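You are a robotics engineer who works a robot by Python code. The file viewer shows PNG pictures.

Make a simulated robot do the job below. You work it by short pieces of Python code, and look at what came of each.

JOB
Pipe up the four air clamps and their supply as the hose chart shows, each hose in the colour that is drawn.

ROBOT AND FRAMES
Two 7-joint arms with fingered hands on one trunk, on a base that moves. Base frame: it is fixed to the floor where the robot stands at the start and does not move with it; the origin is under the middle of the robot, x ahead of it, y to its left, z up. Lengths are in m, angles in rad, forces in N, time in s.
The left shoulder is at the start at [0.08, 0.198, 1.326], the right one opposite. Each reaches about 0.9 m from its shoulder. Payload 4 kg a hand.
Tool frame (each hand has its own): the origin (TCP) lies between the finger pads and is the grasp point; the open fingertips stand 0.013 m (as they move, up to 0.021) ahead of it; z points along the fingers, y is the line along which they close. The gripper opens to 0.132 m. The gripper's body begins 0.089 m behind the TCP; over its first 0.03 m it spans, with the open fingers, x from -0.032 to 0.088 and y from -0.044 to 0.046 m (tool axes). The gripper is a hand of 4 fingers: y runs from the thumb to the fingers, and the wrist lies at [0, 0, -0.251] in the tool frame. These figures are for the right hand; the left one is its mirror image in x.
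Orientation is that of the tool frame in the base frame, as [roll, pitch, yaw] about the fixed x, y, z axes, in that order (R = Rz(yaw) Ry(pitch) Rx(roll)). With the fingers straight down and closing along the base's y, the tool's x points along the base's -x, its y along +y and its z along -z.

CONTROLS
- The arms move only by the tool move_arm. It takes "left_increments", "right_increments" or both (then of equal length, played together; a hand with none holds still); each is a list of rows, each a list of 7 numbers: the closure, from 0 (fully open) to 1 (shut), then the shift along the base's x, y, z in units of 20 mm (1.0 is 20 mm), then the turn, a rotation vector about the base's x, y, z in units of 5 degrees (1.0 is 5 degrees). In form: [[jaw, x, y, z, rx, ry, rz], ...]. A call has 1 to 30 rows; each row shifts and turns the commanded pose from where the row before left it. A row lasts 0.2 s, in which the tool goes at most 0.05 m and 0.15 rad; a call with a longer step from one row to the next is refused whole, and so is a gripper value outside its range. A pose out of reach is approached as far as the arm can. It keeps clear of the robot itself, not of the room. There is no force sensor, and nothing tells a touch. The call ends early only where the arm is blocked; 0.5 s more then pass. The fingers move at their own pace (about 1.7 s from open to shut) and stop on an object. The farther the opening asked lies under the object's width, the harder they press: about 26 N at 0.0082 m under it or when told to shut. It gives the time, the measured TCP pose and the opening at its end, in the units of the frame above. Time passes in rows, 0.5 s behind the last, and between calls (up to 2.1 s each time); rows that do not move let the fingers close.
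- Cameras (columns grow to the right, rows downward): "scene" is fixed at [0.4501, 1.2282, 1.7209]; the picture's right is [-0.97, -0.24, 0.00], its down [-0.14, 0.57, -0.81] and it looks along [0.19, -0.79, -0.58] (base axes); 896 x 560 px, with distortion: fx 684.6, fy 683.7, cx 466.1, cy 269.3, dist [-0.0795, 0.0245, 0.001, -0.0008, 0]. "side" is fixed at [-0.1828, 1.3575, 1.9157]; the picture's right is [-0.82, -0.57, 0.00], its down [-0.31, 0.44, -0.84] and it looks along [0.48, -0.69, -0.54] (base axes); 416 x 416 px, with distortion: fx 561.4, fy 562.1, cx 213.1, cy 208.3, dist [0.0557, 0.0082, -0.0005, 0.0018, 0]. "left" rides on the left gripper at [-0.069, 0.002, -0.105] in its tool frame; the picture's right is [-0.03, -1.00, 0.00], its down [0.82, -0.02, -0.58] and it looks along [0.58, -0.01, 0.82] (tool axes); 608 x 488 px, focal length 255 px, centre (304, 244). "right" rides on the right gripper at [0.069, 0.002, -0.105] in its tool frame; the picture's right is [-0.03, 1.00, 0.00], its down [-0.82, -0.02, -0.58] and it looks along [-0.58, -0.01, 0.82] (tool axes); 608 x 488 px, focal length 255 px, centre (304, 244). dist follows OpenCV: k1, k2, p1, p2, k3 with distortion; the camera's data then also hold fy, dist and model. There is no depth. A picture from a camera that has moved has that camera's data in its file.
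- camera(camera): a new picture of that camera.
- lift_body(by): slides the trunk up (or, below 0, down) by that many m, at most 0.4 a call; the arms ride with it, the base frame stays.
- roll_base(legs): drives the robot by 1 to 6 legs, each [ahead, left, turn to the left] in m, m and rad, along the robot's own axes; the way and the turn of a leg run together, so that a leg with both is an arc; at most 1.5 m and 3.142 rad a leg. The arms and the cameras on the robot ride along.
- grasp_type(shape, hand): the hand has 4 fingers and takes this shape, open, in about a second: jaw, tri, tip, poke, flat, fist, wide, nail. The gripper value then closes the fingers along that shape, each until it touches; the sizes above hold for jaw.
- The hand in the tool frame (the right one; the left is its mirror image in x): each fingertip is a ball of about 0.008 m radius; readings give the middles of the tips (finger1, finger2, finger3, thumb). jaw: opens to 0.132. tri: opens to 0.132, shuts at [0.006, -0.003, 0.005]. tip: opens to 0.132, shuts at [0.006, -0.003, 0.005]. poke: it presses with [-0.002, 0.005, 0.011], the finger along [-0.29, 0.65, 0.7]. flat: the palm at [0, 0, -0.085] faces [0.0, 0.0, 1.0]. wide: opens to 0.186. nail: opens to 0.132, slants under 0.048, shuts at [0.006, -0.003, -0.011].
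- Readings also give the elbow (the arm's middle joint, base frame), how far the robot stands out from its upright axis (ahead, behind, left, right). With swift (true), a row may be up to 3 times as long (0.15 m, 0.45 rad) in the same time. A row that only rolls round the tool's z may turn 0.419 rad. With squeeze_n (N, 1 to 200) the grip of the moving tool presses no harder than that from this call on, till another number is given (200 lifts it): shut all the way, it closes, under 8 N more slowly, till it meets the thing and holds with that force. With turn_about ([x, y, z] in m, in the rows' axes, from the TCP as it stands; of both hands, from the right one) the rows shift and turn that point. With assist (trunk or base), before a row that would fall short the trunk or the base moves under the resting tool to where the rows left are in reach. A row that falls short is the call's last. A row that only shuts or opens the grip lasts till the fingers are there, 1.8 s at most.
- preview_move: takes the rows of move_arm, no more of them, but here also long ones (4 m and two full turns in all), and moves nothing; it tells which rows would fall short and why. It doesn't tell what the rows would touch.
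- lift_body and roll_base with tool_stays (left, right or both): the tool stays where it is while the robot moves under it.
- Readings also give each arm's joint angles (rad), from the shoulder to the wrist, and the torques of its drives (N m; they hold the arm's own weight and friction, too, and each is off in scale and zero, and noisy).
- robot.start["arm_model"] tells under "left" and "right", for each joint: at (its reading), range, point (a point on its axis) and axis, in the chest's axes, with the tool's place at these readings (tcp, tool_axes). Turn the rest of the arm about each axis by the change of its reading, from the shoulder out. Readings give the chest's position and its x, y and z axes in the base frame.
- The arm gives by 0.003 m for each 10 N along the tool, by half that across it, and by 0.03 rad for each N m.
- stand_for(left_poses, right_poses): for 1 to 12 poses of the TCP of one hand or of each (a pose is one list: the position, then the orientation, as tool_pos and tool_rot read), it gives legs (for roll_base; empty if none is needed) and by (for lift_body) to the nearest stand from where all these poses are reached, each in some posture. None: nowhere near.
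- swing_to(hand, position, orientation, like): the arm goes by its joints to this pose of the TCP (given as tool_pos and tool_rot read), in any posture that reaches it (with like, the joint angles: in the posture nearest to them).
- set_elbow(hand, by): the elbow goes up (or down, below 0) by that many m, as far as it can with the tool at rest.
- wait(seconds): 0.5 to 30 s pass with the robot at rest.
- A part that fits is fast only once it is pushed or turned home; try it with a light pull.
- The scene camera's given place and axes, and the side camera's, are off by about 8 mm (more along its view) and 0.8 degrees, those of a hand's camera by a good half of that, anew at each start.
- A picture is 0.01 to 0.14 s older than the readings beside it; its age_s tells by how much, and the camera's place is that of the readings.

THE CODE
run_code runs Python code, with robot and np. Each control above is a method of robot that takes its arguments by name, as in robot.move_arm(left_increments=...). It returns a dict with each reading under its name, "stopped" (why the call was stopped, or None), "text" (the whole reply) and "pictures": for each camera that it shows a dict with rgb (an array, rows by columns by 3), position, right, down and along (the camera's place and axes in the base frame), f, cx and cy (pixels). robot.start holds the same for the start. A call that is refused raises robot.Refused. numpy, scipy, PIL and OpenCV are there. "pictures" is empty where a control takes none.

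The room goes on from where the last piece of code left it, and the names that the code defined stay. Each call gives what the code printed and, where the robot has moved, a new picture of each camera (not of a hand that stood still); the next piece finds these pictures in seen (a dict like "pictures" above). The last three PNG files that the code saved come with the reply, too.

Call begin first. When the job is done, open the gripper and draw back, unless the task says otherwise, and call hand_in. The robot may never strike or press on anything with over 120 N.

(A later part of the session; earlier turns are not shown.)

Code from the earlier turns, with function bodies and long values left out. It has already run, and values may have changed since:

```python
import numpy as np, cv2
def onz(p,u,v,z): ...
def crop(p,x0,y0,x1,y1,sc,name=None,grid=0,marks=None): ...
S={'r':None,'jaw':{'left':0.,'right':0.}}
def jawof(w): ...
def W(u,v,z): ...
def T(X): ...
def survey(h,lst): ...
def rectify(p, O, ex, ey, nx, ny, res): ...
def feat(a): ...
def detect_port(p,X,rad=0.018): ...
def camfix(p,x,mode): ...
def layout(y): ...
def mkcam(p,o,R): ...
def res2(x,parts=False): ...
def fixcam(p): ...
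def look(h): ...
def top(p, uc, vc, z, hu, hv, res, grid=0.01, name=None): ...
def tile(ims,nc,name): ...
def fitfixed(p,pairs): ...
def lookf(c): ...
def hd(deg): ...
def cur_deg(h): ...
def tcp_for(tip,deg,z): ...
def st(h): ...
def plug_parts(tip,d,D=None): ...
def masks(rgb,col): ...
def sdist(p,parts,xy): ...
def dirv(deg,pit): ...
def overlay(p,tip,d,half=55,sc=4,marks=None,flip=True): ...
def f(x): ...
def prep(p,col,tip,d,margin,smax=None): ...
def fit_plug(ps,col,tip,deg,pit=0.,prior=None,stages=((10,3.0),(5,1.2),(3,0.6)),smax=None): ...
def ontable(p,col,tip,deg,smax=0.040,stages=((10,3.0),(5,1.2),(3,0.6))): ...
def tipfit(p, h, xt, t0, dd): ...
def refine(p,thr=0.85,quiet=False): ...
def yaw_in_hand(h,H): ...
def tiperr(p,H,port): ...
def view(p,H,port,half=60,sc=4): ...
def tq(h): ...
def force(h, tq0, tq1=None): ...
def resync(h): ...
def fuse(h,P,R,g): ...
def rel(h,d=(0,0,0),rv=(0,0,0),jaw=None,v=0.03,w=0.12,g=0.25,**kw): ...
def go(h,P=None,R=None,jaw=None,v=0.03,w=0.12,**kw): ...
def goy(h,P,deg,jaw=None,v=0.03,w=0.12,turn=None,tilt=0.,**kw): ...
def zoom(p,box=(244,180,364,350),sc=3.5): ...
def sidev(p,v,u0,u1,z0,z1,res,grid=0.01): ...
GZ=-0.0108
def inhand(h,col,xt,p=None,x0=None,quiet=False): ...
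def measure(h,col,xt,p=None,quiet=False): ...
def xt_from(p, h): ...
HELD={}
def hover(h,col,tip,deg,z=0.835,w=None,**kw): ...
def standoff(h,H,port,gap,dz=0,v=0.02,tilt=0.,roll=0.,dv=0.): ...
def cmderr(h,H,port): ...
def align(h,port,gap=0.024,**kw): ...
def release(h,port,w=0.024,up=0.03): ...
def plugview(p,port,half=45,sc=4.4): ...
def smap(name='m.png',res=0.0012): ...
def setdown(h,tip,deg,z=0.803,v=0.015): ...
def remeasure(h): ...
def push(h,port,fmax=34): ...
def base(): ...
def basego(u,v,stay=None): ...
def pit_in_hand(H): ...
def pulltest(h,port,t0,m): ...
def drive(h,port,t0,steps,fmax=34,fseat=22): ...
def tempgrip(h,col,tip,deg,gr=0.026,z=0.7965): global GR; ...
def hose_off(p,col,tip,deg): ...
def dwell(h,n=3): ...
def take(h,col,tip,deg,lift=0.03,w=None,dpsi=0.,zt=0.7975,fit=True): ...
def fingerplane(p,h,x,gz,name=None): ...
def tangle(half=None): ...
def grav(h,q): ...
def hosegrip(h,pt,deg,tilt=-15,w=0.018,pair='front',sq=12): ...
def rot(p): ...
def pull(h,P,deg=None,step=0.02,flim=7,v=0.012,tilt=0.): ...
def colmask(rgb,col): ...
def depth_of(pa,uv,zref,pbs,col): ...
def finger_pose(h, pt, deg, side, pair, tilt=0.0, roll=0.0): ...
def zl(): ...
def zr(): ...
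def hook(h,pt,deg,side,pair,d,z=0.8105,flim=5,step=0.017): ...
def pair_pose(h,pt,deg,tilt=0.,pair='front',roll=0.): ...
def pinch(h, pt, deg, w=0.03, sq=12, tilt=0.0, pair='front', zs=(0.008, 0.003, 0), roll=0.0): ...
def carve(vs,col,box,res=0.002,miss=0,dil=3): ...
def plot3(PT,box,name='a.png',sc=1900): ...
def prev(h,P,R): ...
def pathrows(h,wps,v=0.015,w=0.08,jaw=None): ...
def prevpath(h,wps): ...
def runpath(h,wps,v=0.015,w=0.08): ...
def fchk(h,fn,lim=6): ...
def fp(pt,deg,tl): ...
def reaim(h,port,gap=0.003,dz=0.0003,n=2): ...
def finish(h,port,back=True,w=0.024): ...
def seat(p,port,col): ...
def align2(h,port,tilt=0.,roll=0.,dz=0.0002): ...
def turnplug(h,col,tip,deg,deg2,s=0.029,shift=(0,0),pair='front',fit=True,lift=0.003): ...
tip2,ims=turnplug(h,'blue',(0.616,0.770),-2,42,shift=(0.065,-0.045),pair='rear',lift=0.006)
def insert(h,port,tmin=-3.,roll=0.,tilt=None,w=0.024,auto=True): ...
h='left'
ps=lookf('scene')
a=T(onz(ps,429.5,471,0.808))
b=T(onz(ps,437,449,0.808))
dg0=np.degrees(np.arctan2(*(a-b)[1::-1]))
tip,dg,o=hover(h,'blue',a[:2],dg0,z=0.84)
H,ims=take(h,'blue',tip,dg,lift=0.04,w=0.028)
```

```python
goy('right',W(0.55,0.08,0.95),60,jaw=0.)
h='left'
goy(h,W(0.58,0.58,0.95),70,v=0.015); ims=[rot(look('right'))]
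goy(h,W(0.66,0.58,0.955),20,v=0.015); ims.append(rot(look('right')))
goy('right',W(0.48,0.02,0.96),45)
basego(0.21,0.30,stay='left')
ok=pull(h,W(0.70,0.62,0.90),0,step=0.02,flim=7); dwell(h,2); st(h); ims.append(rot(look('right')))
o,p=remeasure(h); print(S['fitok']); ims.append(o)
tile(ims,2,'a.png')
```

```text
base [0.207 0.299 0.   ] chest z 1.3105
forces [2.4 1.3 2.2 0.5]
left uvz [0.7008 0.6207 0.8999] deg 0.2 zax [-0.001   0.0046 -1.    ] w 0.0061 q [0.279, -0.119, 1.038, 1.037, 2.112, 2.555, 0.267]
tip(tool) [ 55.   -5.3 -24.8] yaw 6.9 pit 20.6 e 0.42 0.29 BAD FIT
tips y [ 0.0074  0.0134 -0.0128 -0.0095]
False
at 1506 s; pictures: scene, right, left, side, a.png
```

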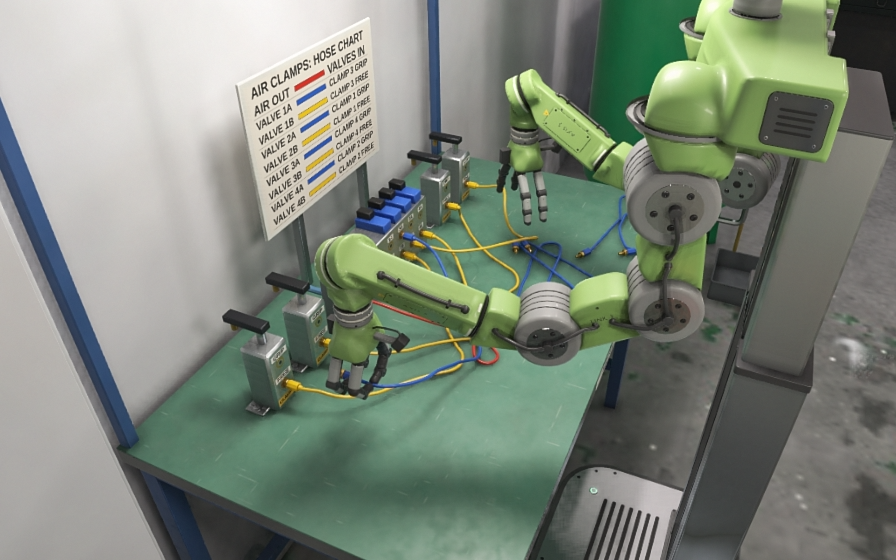

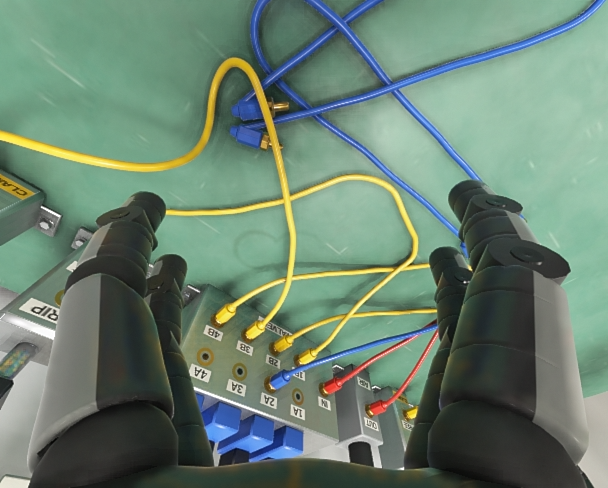

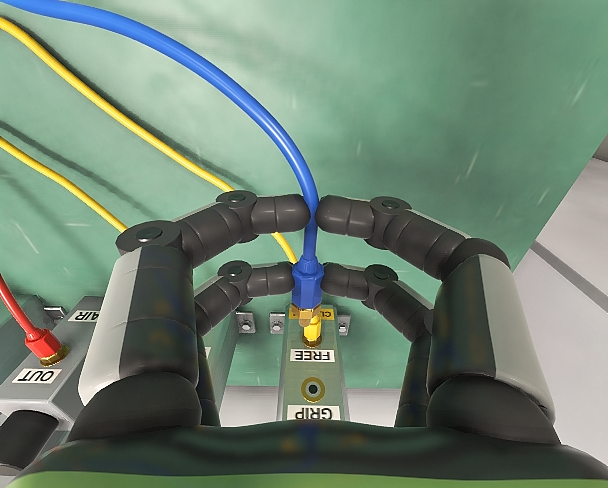

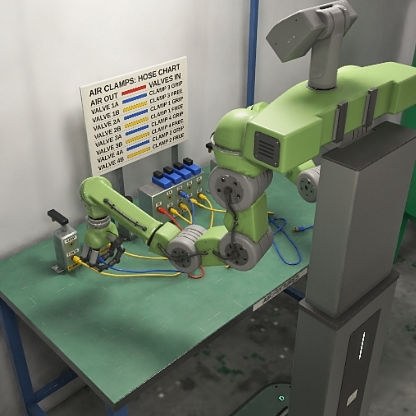

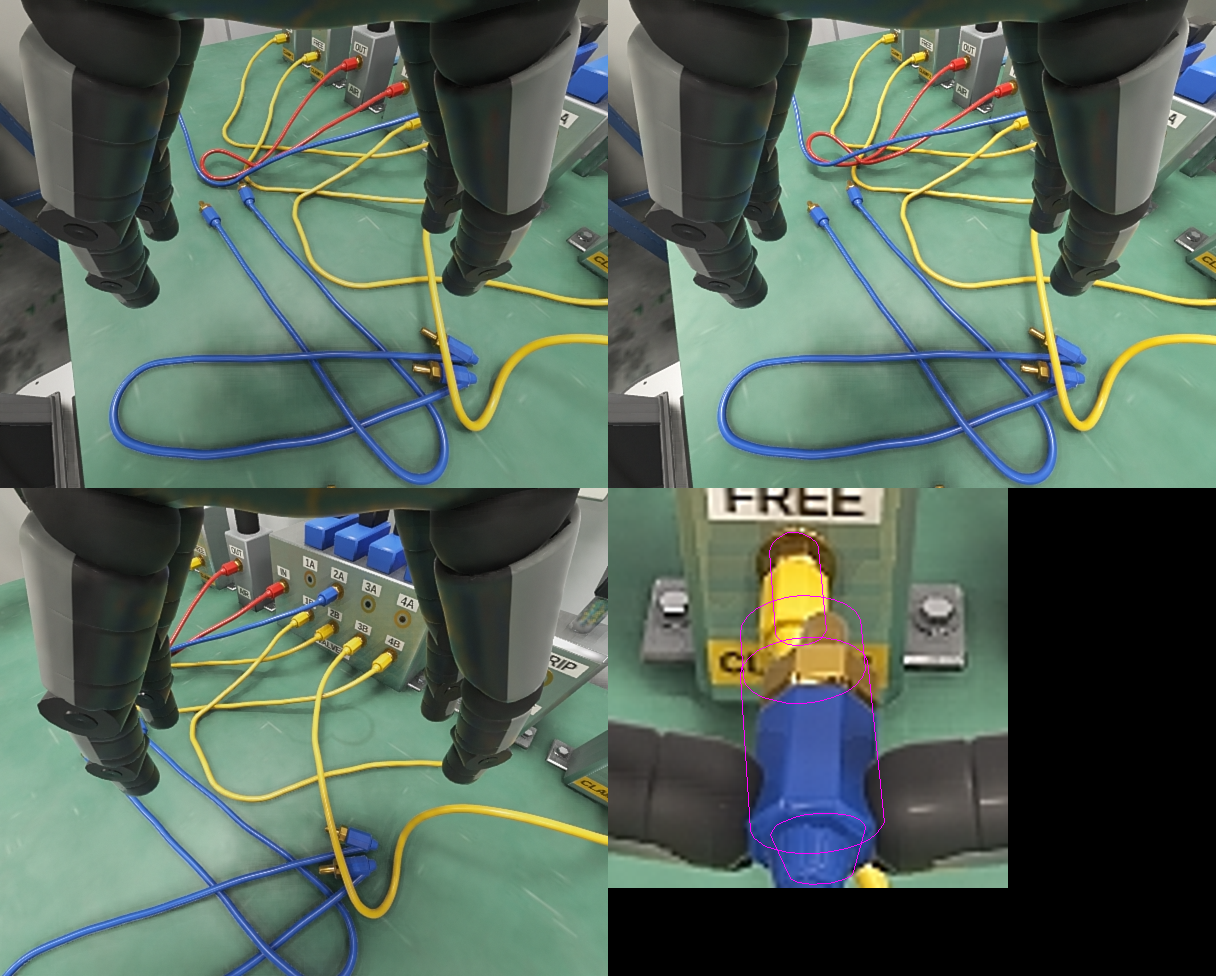

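```python
h='left'
go(h,W(0.69,0.68,0.895),v=0.012); dwell(h,2)
o,p=remeasure(h); print(S['fitok'])
go(h,W(0.70,0.631,0.90),v=0.012)
ps=lookf('scene'); pd=lookf('side')
tile([crop(ps,210,290,300,380,7,grid=10),crop(pd,35,195,95,255,10.5,grid=10),o],3,'a.png')
```

```text
tip(tool) [ 55.   -0.3 -11.9] yaw -1.6 pit 1.8 e 0.22 0.23 BAD FIT
tips y [ 0.0074  0.0134 -0.0128 -0.0095]
False
at 1510 s; pictures: scene, left, side, a.png
```

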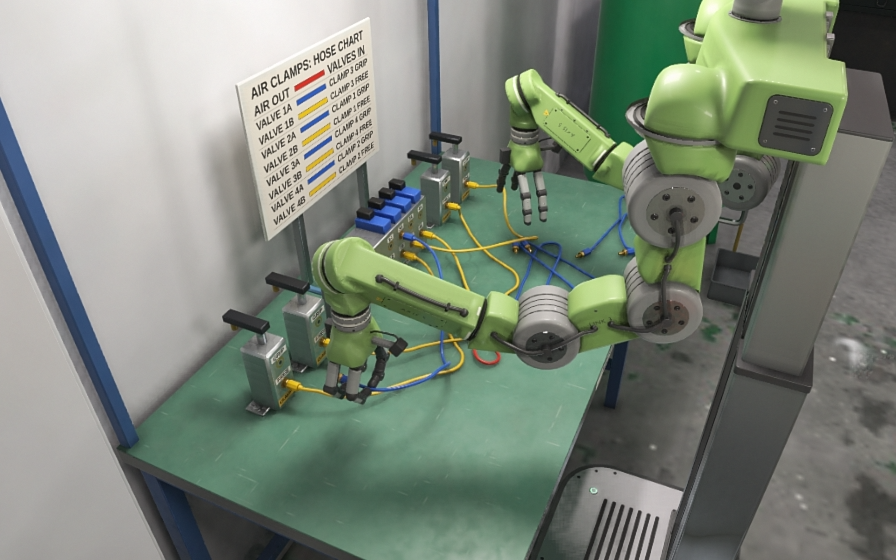

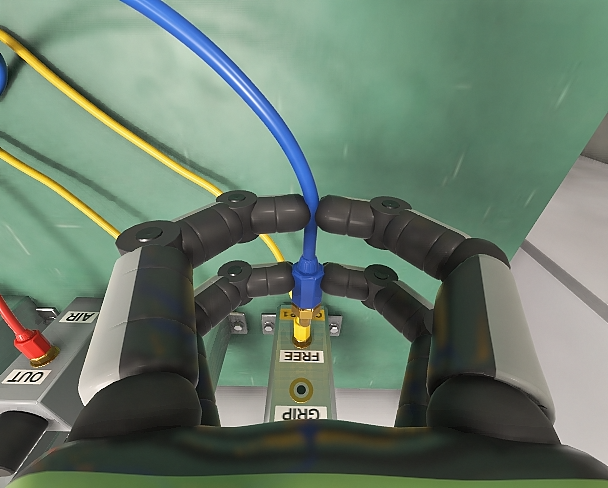

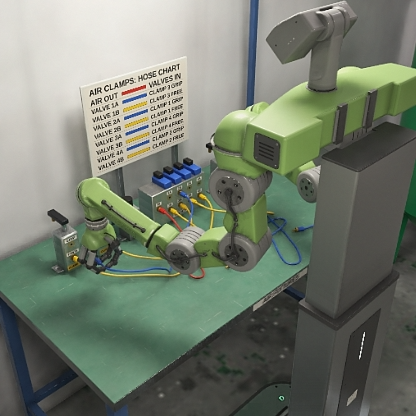

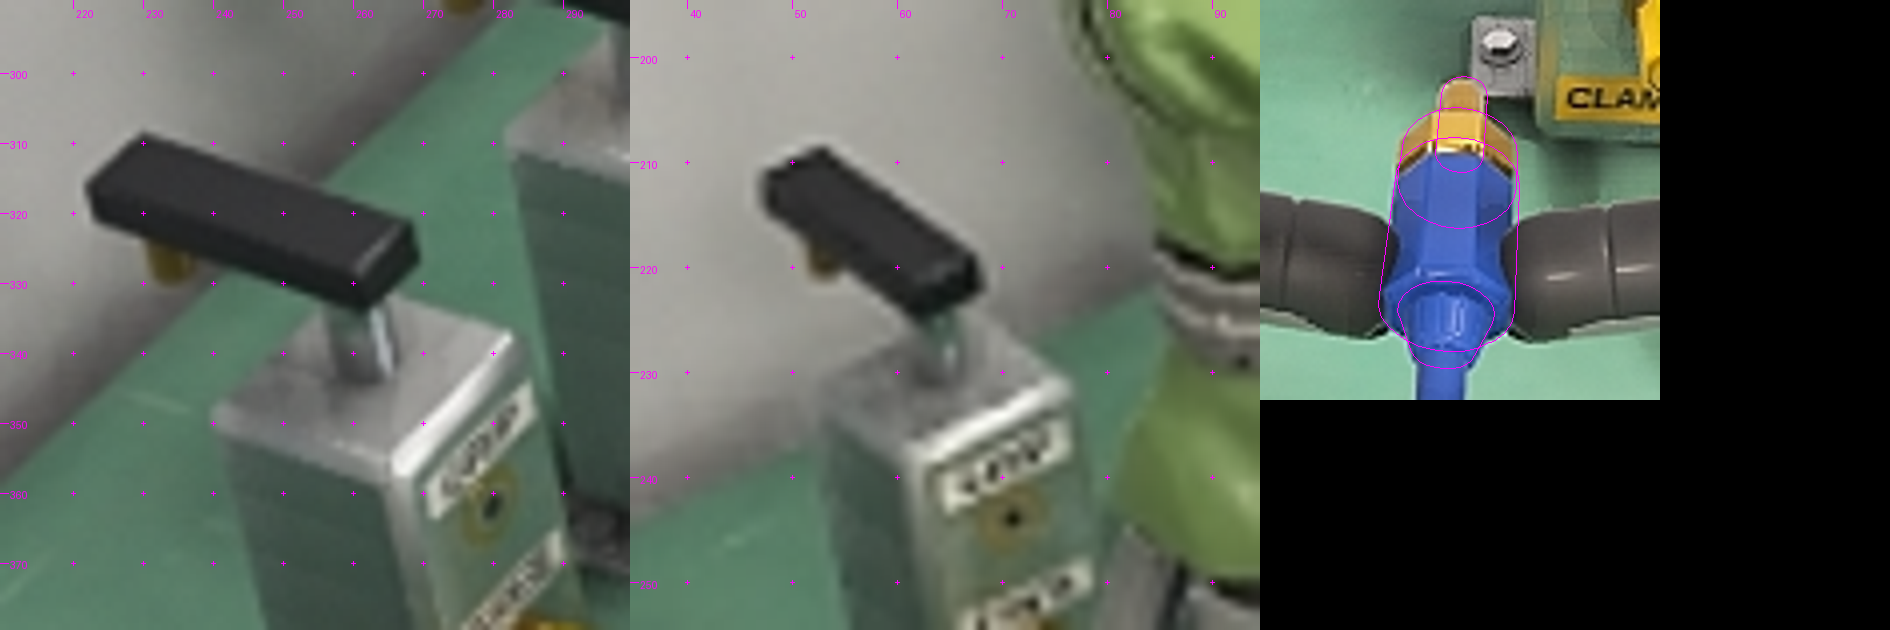

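```python
h='left'
t_=np.array([0.055,-0.0005,-0.0115]); g_=np.array([0.018,0.0004,GZ]); d_=(t_-g_)/np.linalg.norm(t_-g_); HELD[h]['H']=(t_,d_); print(yaw_in_hand(h,HELD[h]['H']))
ok,ims=insert(h,'C1G',tmin=-2); tile(ims,4,'a.png')
```

```text
1.3934063531129526
tilt -1.6
err [-22.3  -0.9   0.8]; err [-9.4 -0.7 -0.9]; err [-4.8 -0.4 -0.6]; 
2/1.3:-2(0,2) 5/2.7:-0(1,2) 8/4.8:5(1,0) 11/8.3:6(-0,1) 14/8.8:13(-0,-1) 16/10.1:17(0,-1) 18/13.7:12(-0,-0) SNAP 20/14.8:17(0,-2)
pull: cmd 10.3 depth 13.2 F [-10.7   1.1   3.8]
C1G OK
at 1529 s; pictures: scene, left, side, a.png
```

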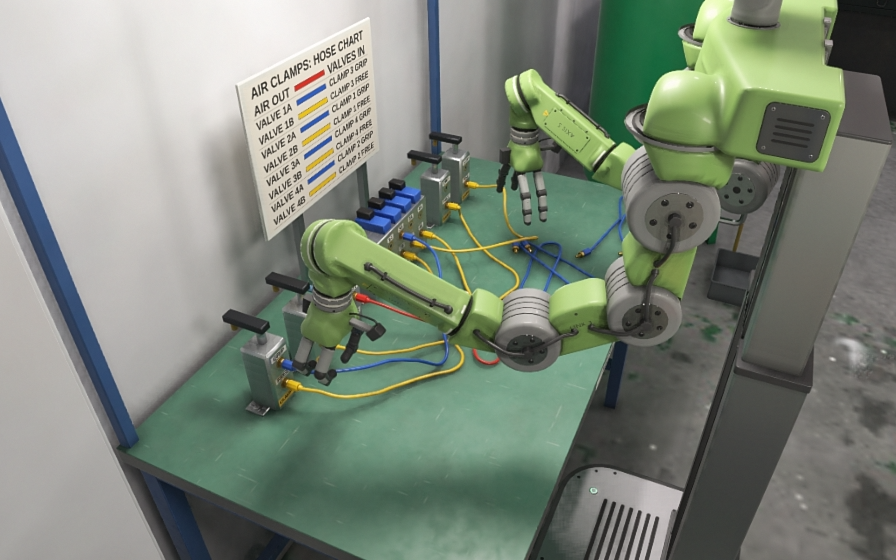

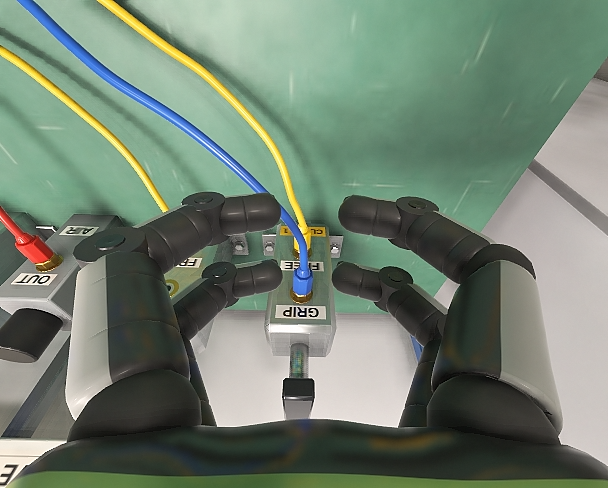

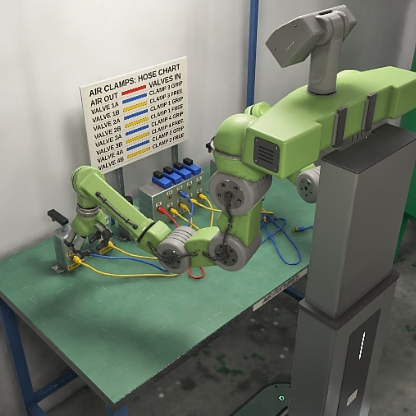

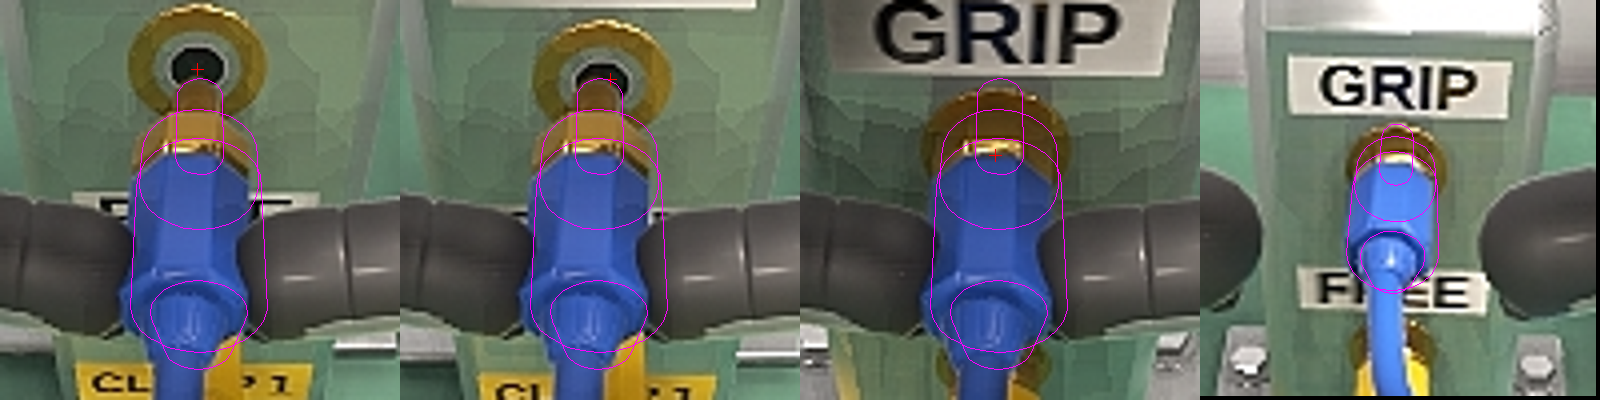

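```python
h='left'
goy(h,W(0.68,0.60,0.96),0)
goy('right',W(0.66,0.08,0.95),20)
basego(-0.06,0.02); st('left'); st('right')
goy(h,W(0.50,0.20,0.94),-45,jaw=0.); dwell(h,2); pa=look(h)
goy('right',W(0.52,-0.10,0.93),35,jaw=0.); dwell('right',2); pb=look('right')
top(pa,0.53,0.08,0.805,0.17,0.24,0.0005,0.02,'a.png'); top(pb,0.53,0.04,0.805,0.17,0.24,0.0005,0.02,'b.png')
```

```text
base [-0.063  0.023  0.001] chest z 1.3095
left uvz [0.4097 0.3199 0.9595] deg 0.4 zax [ 0.003   0.0006 -1.    ] w 0.025 q [0.248, -0.276, 1.351, 0.988, 1.861, 2.848, 0.04]
right uvz [ 0.3926 -0.2     0.9491] deg 20.4 zax [ 0.0004  0.0018 -1.    ] w 0.1319 q [0.07, -0.421, 1.379, 1.107, 1.831, 2.878, -0.161]
at 1540 s; pictures: scene, right, left, side, a.png, b.png
```

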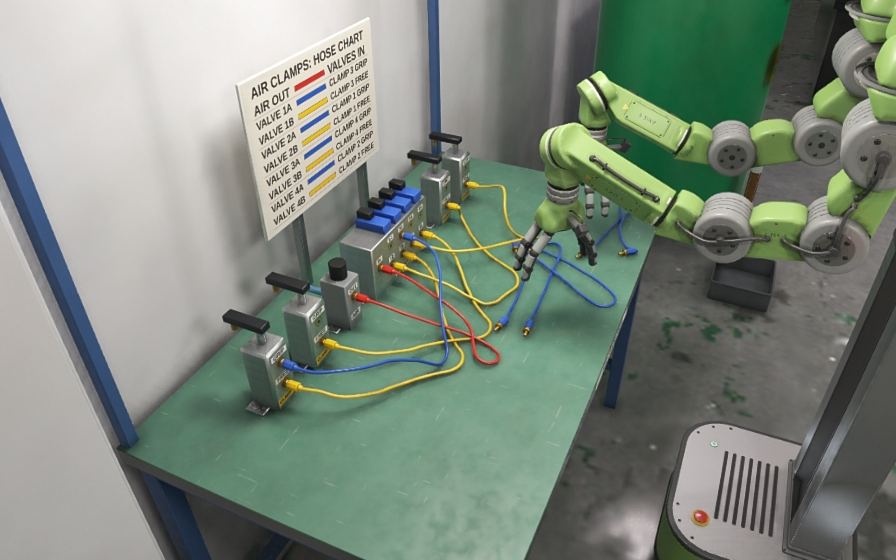

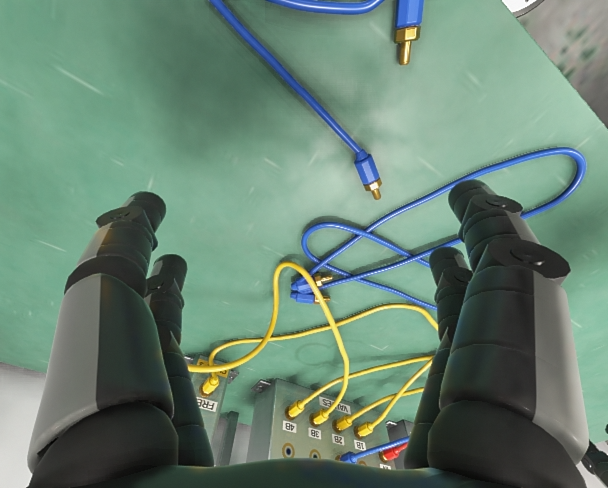

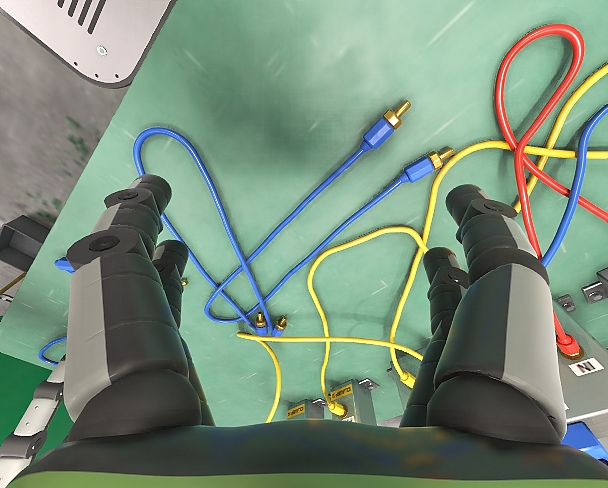

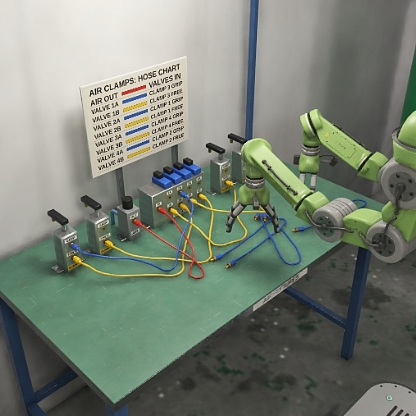

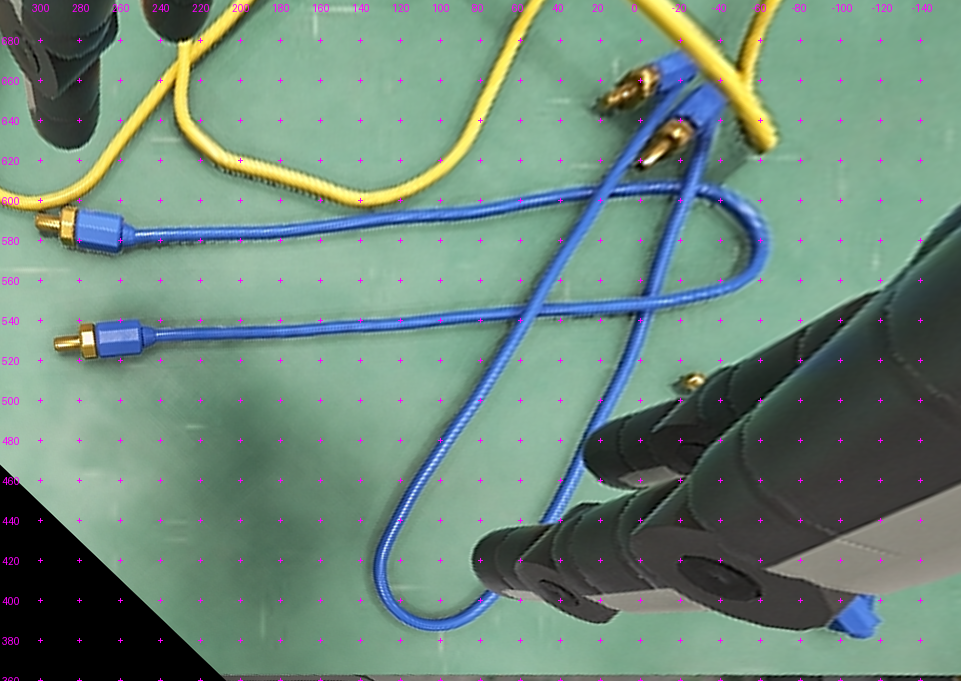

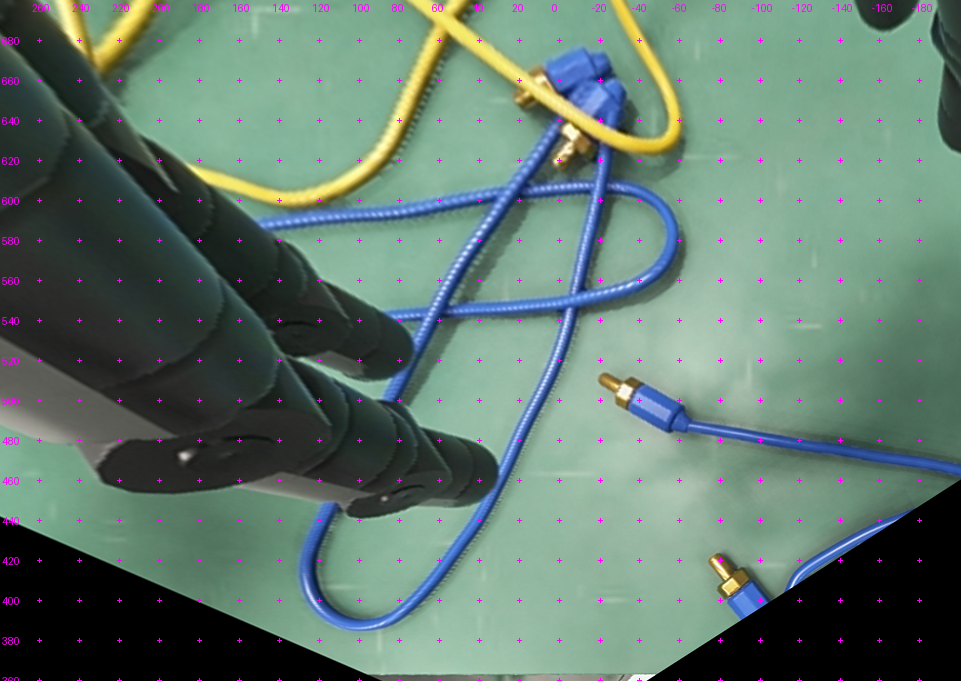

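```python
depth_of(pa,(0.582,-0.0595),0.805,[pb],'blue'); depth_of(pa,(0.40,0.128),0.805,[pb],'blue'); depth_of(pa,(0.627,-0.064),0.805,[pb],'yellow')
goy('left',W(0.44,0.24,0.93),-30)
ok=pinch('right',(0.581,-0.0565,0.8065),0,w=0.02,tilt=-12,pair='front',zs=(0.008,0.003,0),roll=8); st('right')
p1=look('right')
tile([rot(p1),rot(look('left'))],2,'a.png')
```

```text
(0.582, -0.0595) blue [([0.5806, -0.0563, 0.8075], 4), ([0.5684, -0.028, 0.8295], 2), ([0.5554, 0.0022, 0.853], 3)]
(0.4, 0.128) blue [([0.3993, 0.1262, 0.8015], 2), ([0.3998, 0.1275, 0.804], 1)]
(0.627, -0.064) yellow [([0.6177, -0.0477, 0.8175], 18), ([0.607, -0.0288, 0.832], 1), ([0.6048, -0.0248, 0.835], 1), ([0.5788, 0.0208, 0.87], 1)]
dz 0 F [ 1.3  1.3 -5.7] gaps rear/front [0.0105 0.018 ]
right uvz [ 0.5646 -0.0556  0.8024] deg 1.6 zax [-0.2024  0.1356 -0.9699] w 0.0 q [-0.136, 1.122, -0.182, 0.424, 2.705, 1.876, 1.08]
at 1550 s; pictures: scene, right, left, side, a.png
```

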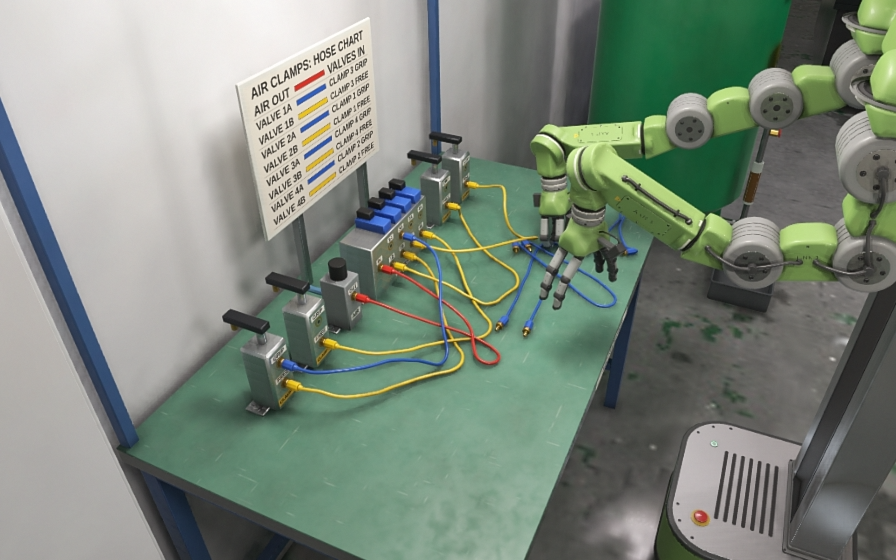

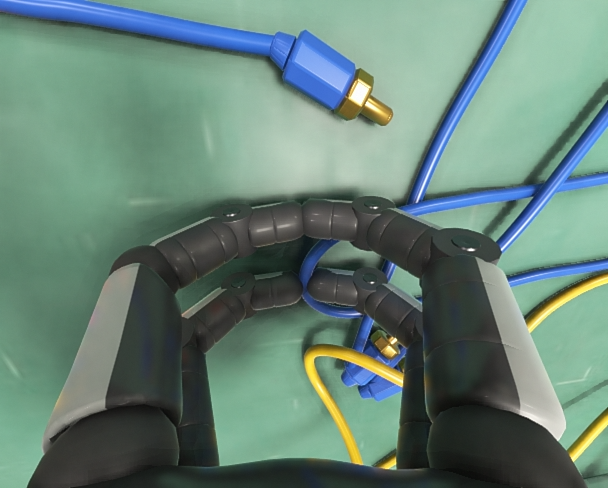

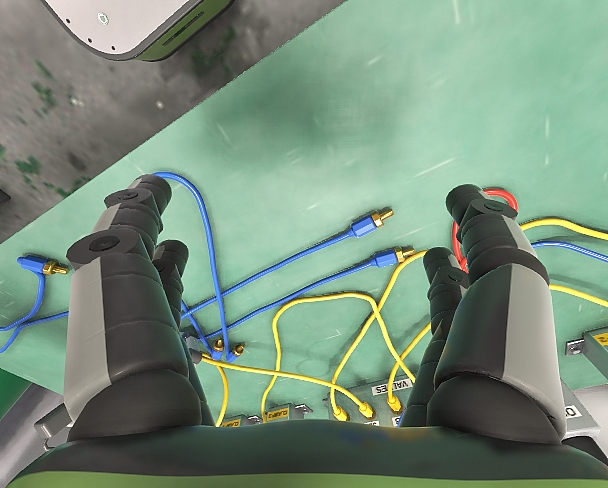

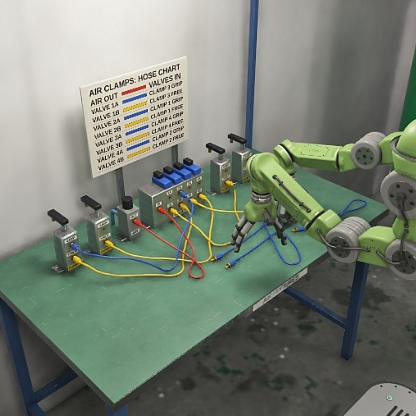

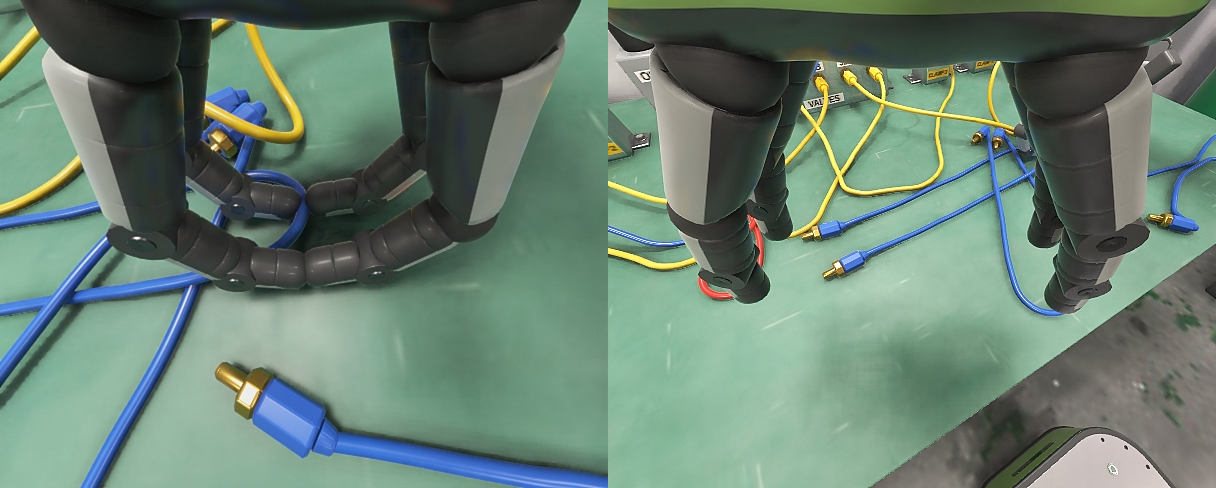

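```python
h='right'
go(h,W(0.555,-0.105,0.812),v=0.008); st(h)
h='left'
goy(h,W(0.40,0.15,0.90),0,jaw=jawof(0.03)); dwell(h,2); pa=look(h)
top(pa,0.45,0.09,0.804,0.09,0.11,0.00025,0.01,'a.png')
rot(look('right')).save('b.png')
```

```text
right uvz [ 0.5551 -0.1066  0.812 ] deg 1.7 zax [-0.2056  0.1381 -0.9688] w 0.0 q [-0.054, 0.906, -0.037, 0.67, 2.543, 2.157, 0.874]
at 1554 s; pictures: scene, right, left, side, a.png, b.png
```

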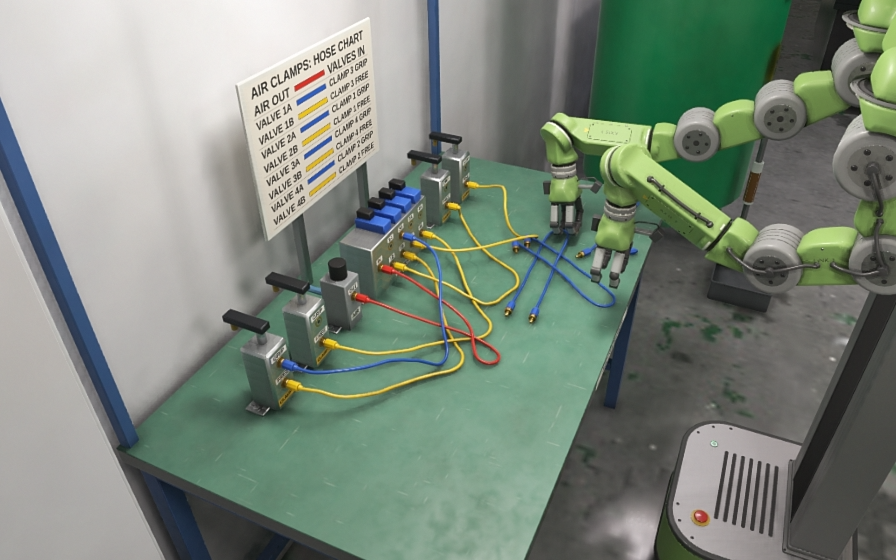

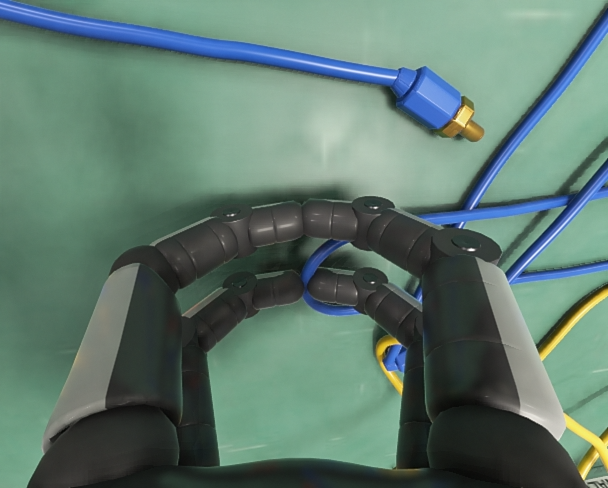

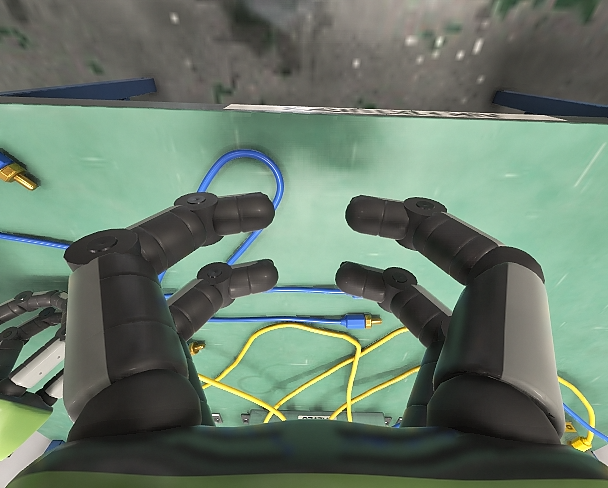

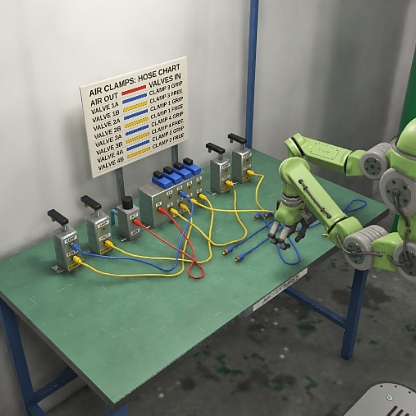

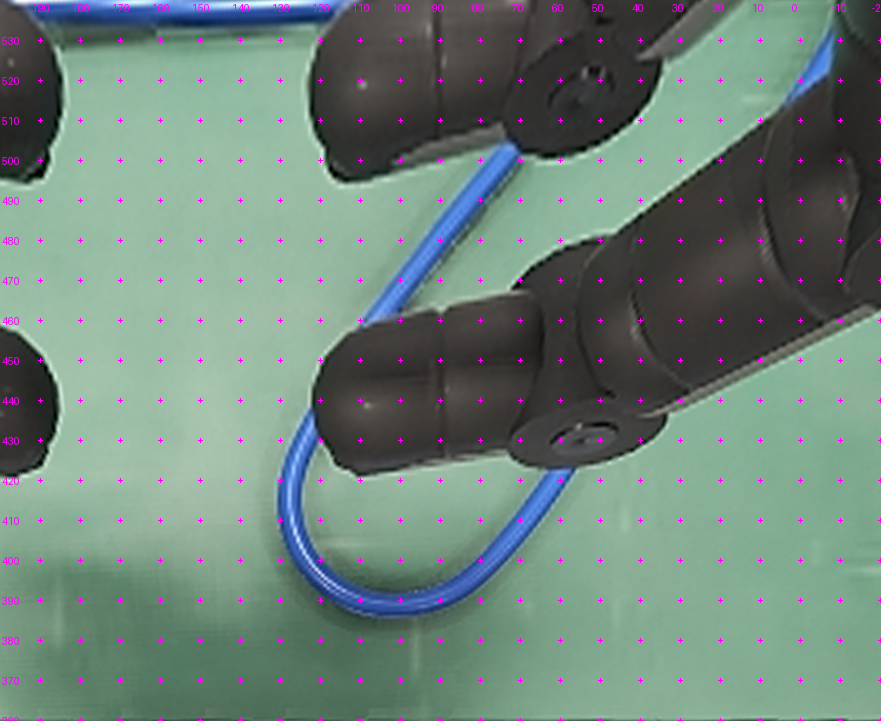

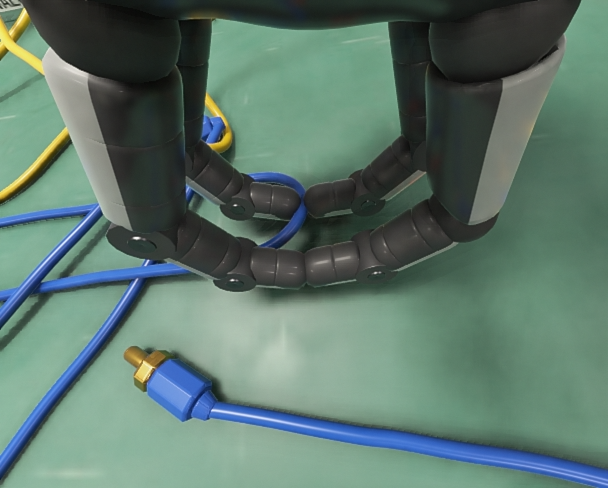

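```python
h='left'
ok=pinch(h,(0.3995,0.1222,0.8055),33,w=0.02,tilt=14,pair='rear',zs=(0.008,0.003,0)); st(h); ims=[]
if ok and not S['short']:
    rel(h,(0,0,0.012),v=0.006)
    for wp in (((0.39,0.17,0.83),35,16),((0.375,0.21,0.85),35,18),((0.365,0.25,0.87),35,20)):
        ok=fchk(h,lambda:runpath(h,[wp],v=0.01,w=0.06),lim=6); ims.append(crop(lookf('scene'),470,190,660,340,3.2))
        if not ok: break
ims.append(rot(look('right')))
tile(ims,2,'a.png')
```

```text
dz 0 F [ 1.   0.2 -4.1] gaps rear/front [0.0172 0.0102]
left uvz [0.4168 0.1343 0.8031] deg 33.0 zax [ 0.2008  0.1309 -0.9709] w 0.0 q [-0.335, -0.255, 0.73, 1.386, 2.225, 2.112, 1.712]
[0.39 0.17 0.83] F [-1.  -0.   1.3]
[0.375 0.211 0.85 ] F [ 1.9  0.3 -1.3]
[0.365 0.25  0.87 ] F [-0.5 -0.3  1.1]
at 1566 s; pictures: scene, left, side, a.png
```

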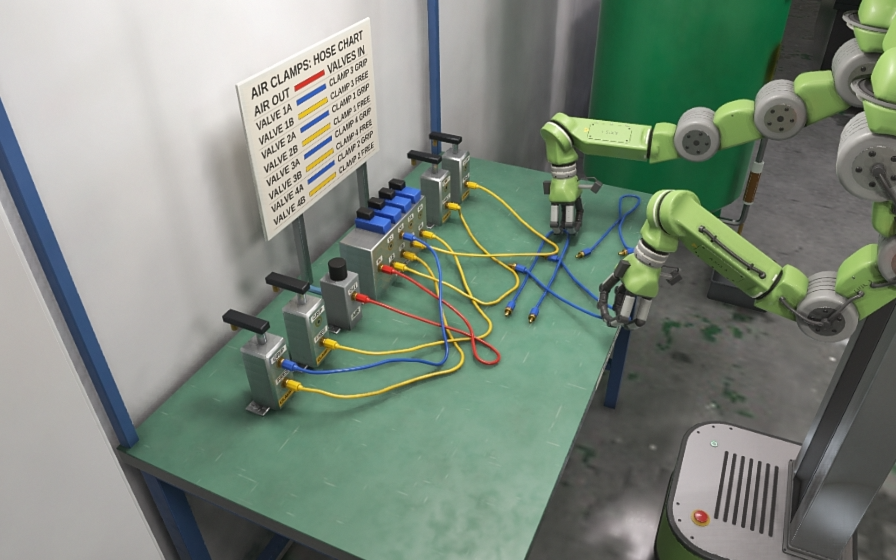

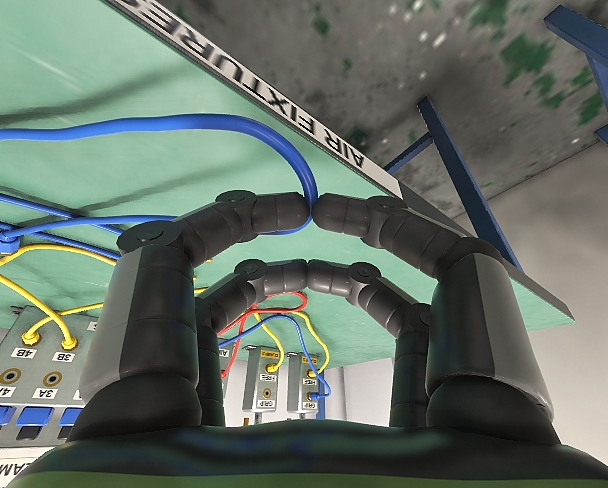

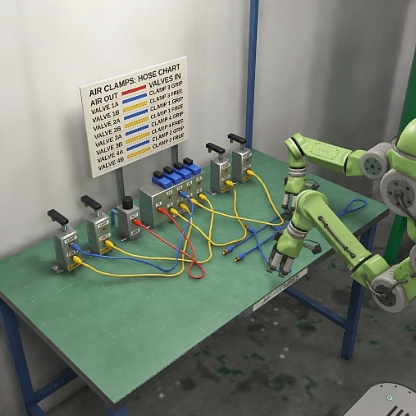

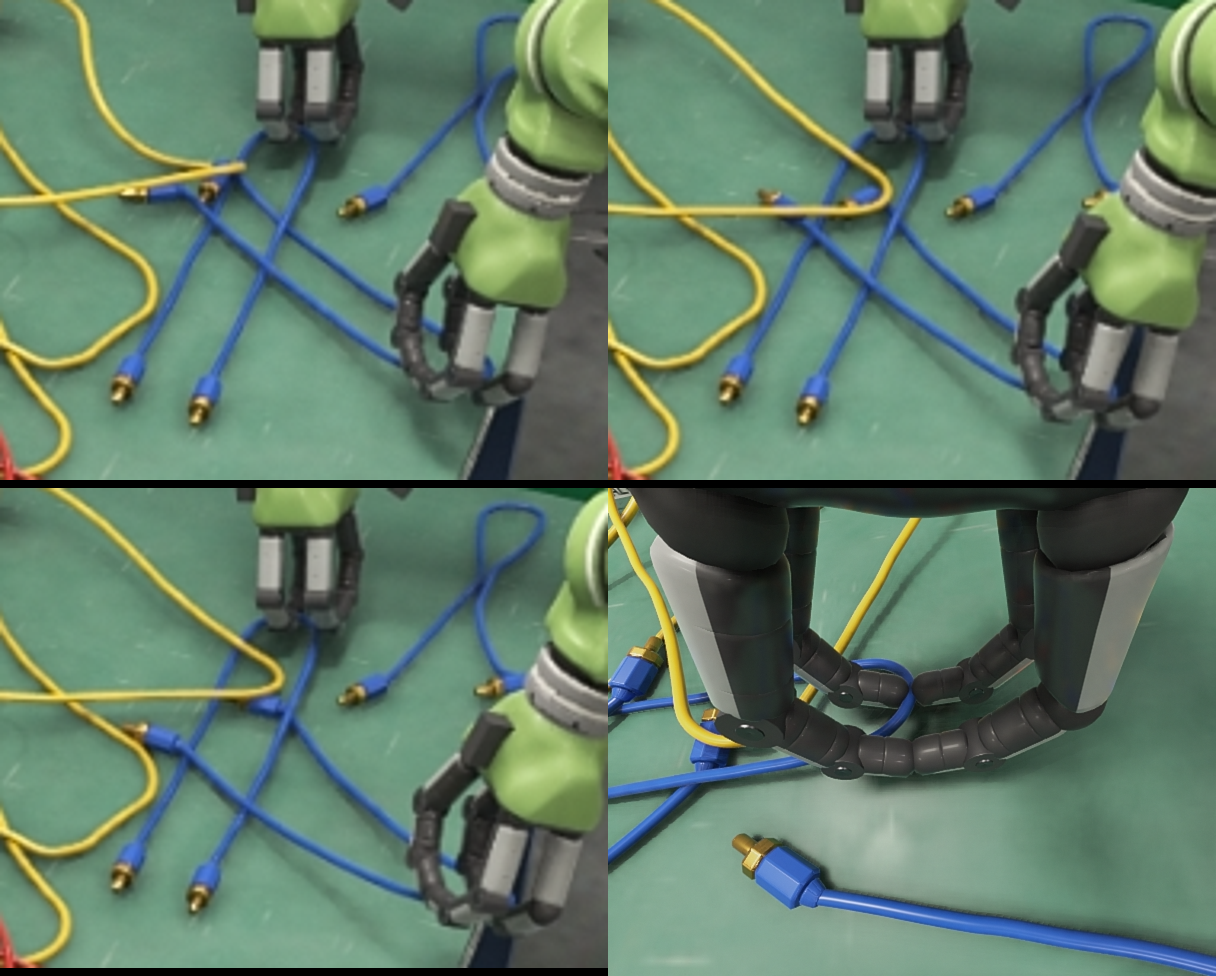

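```python
h='left'; ims=[]
for wp in (((0.365,0.29,0.875),35,20),((0.37,0.33,0.88),35,20),((0.38,0.40,0.89),30,20)):
    ok=fchk(h,lambda:runpath(h,[wp],v=0.01,w=0.06),lim=6); ims.append(crop(lookf('scene'),470,200,660,370,3.2))
    if not ok: break
ims.append(rot(look('right')))
tile(ims,2,'a.png')
```

```text
[0.364 0.29  0.875] F [ 0.3  0.2 -0.5]
[0.37  0.33  0.879] F [-0.3 -0.3  0.3]
[0.38  0.401 0.89 ] F [-0.5 -0.1  0.3]
at 1572 s; pictures: scene, left, side, a.png
```

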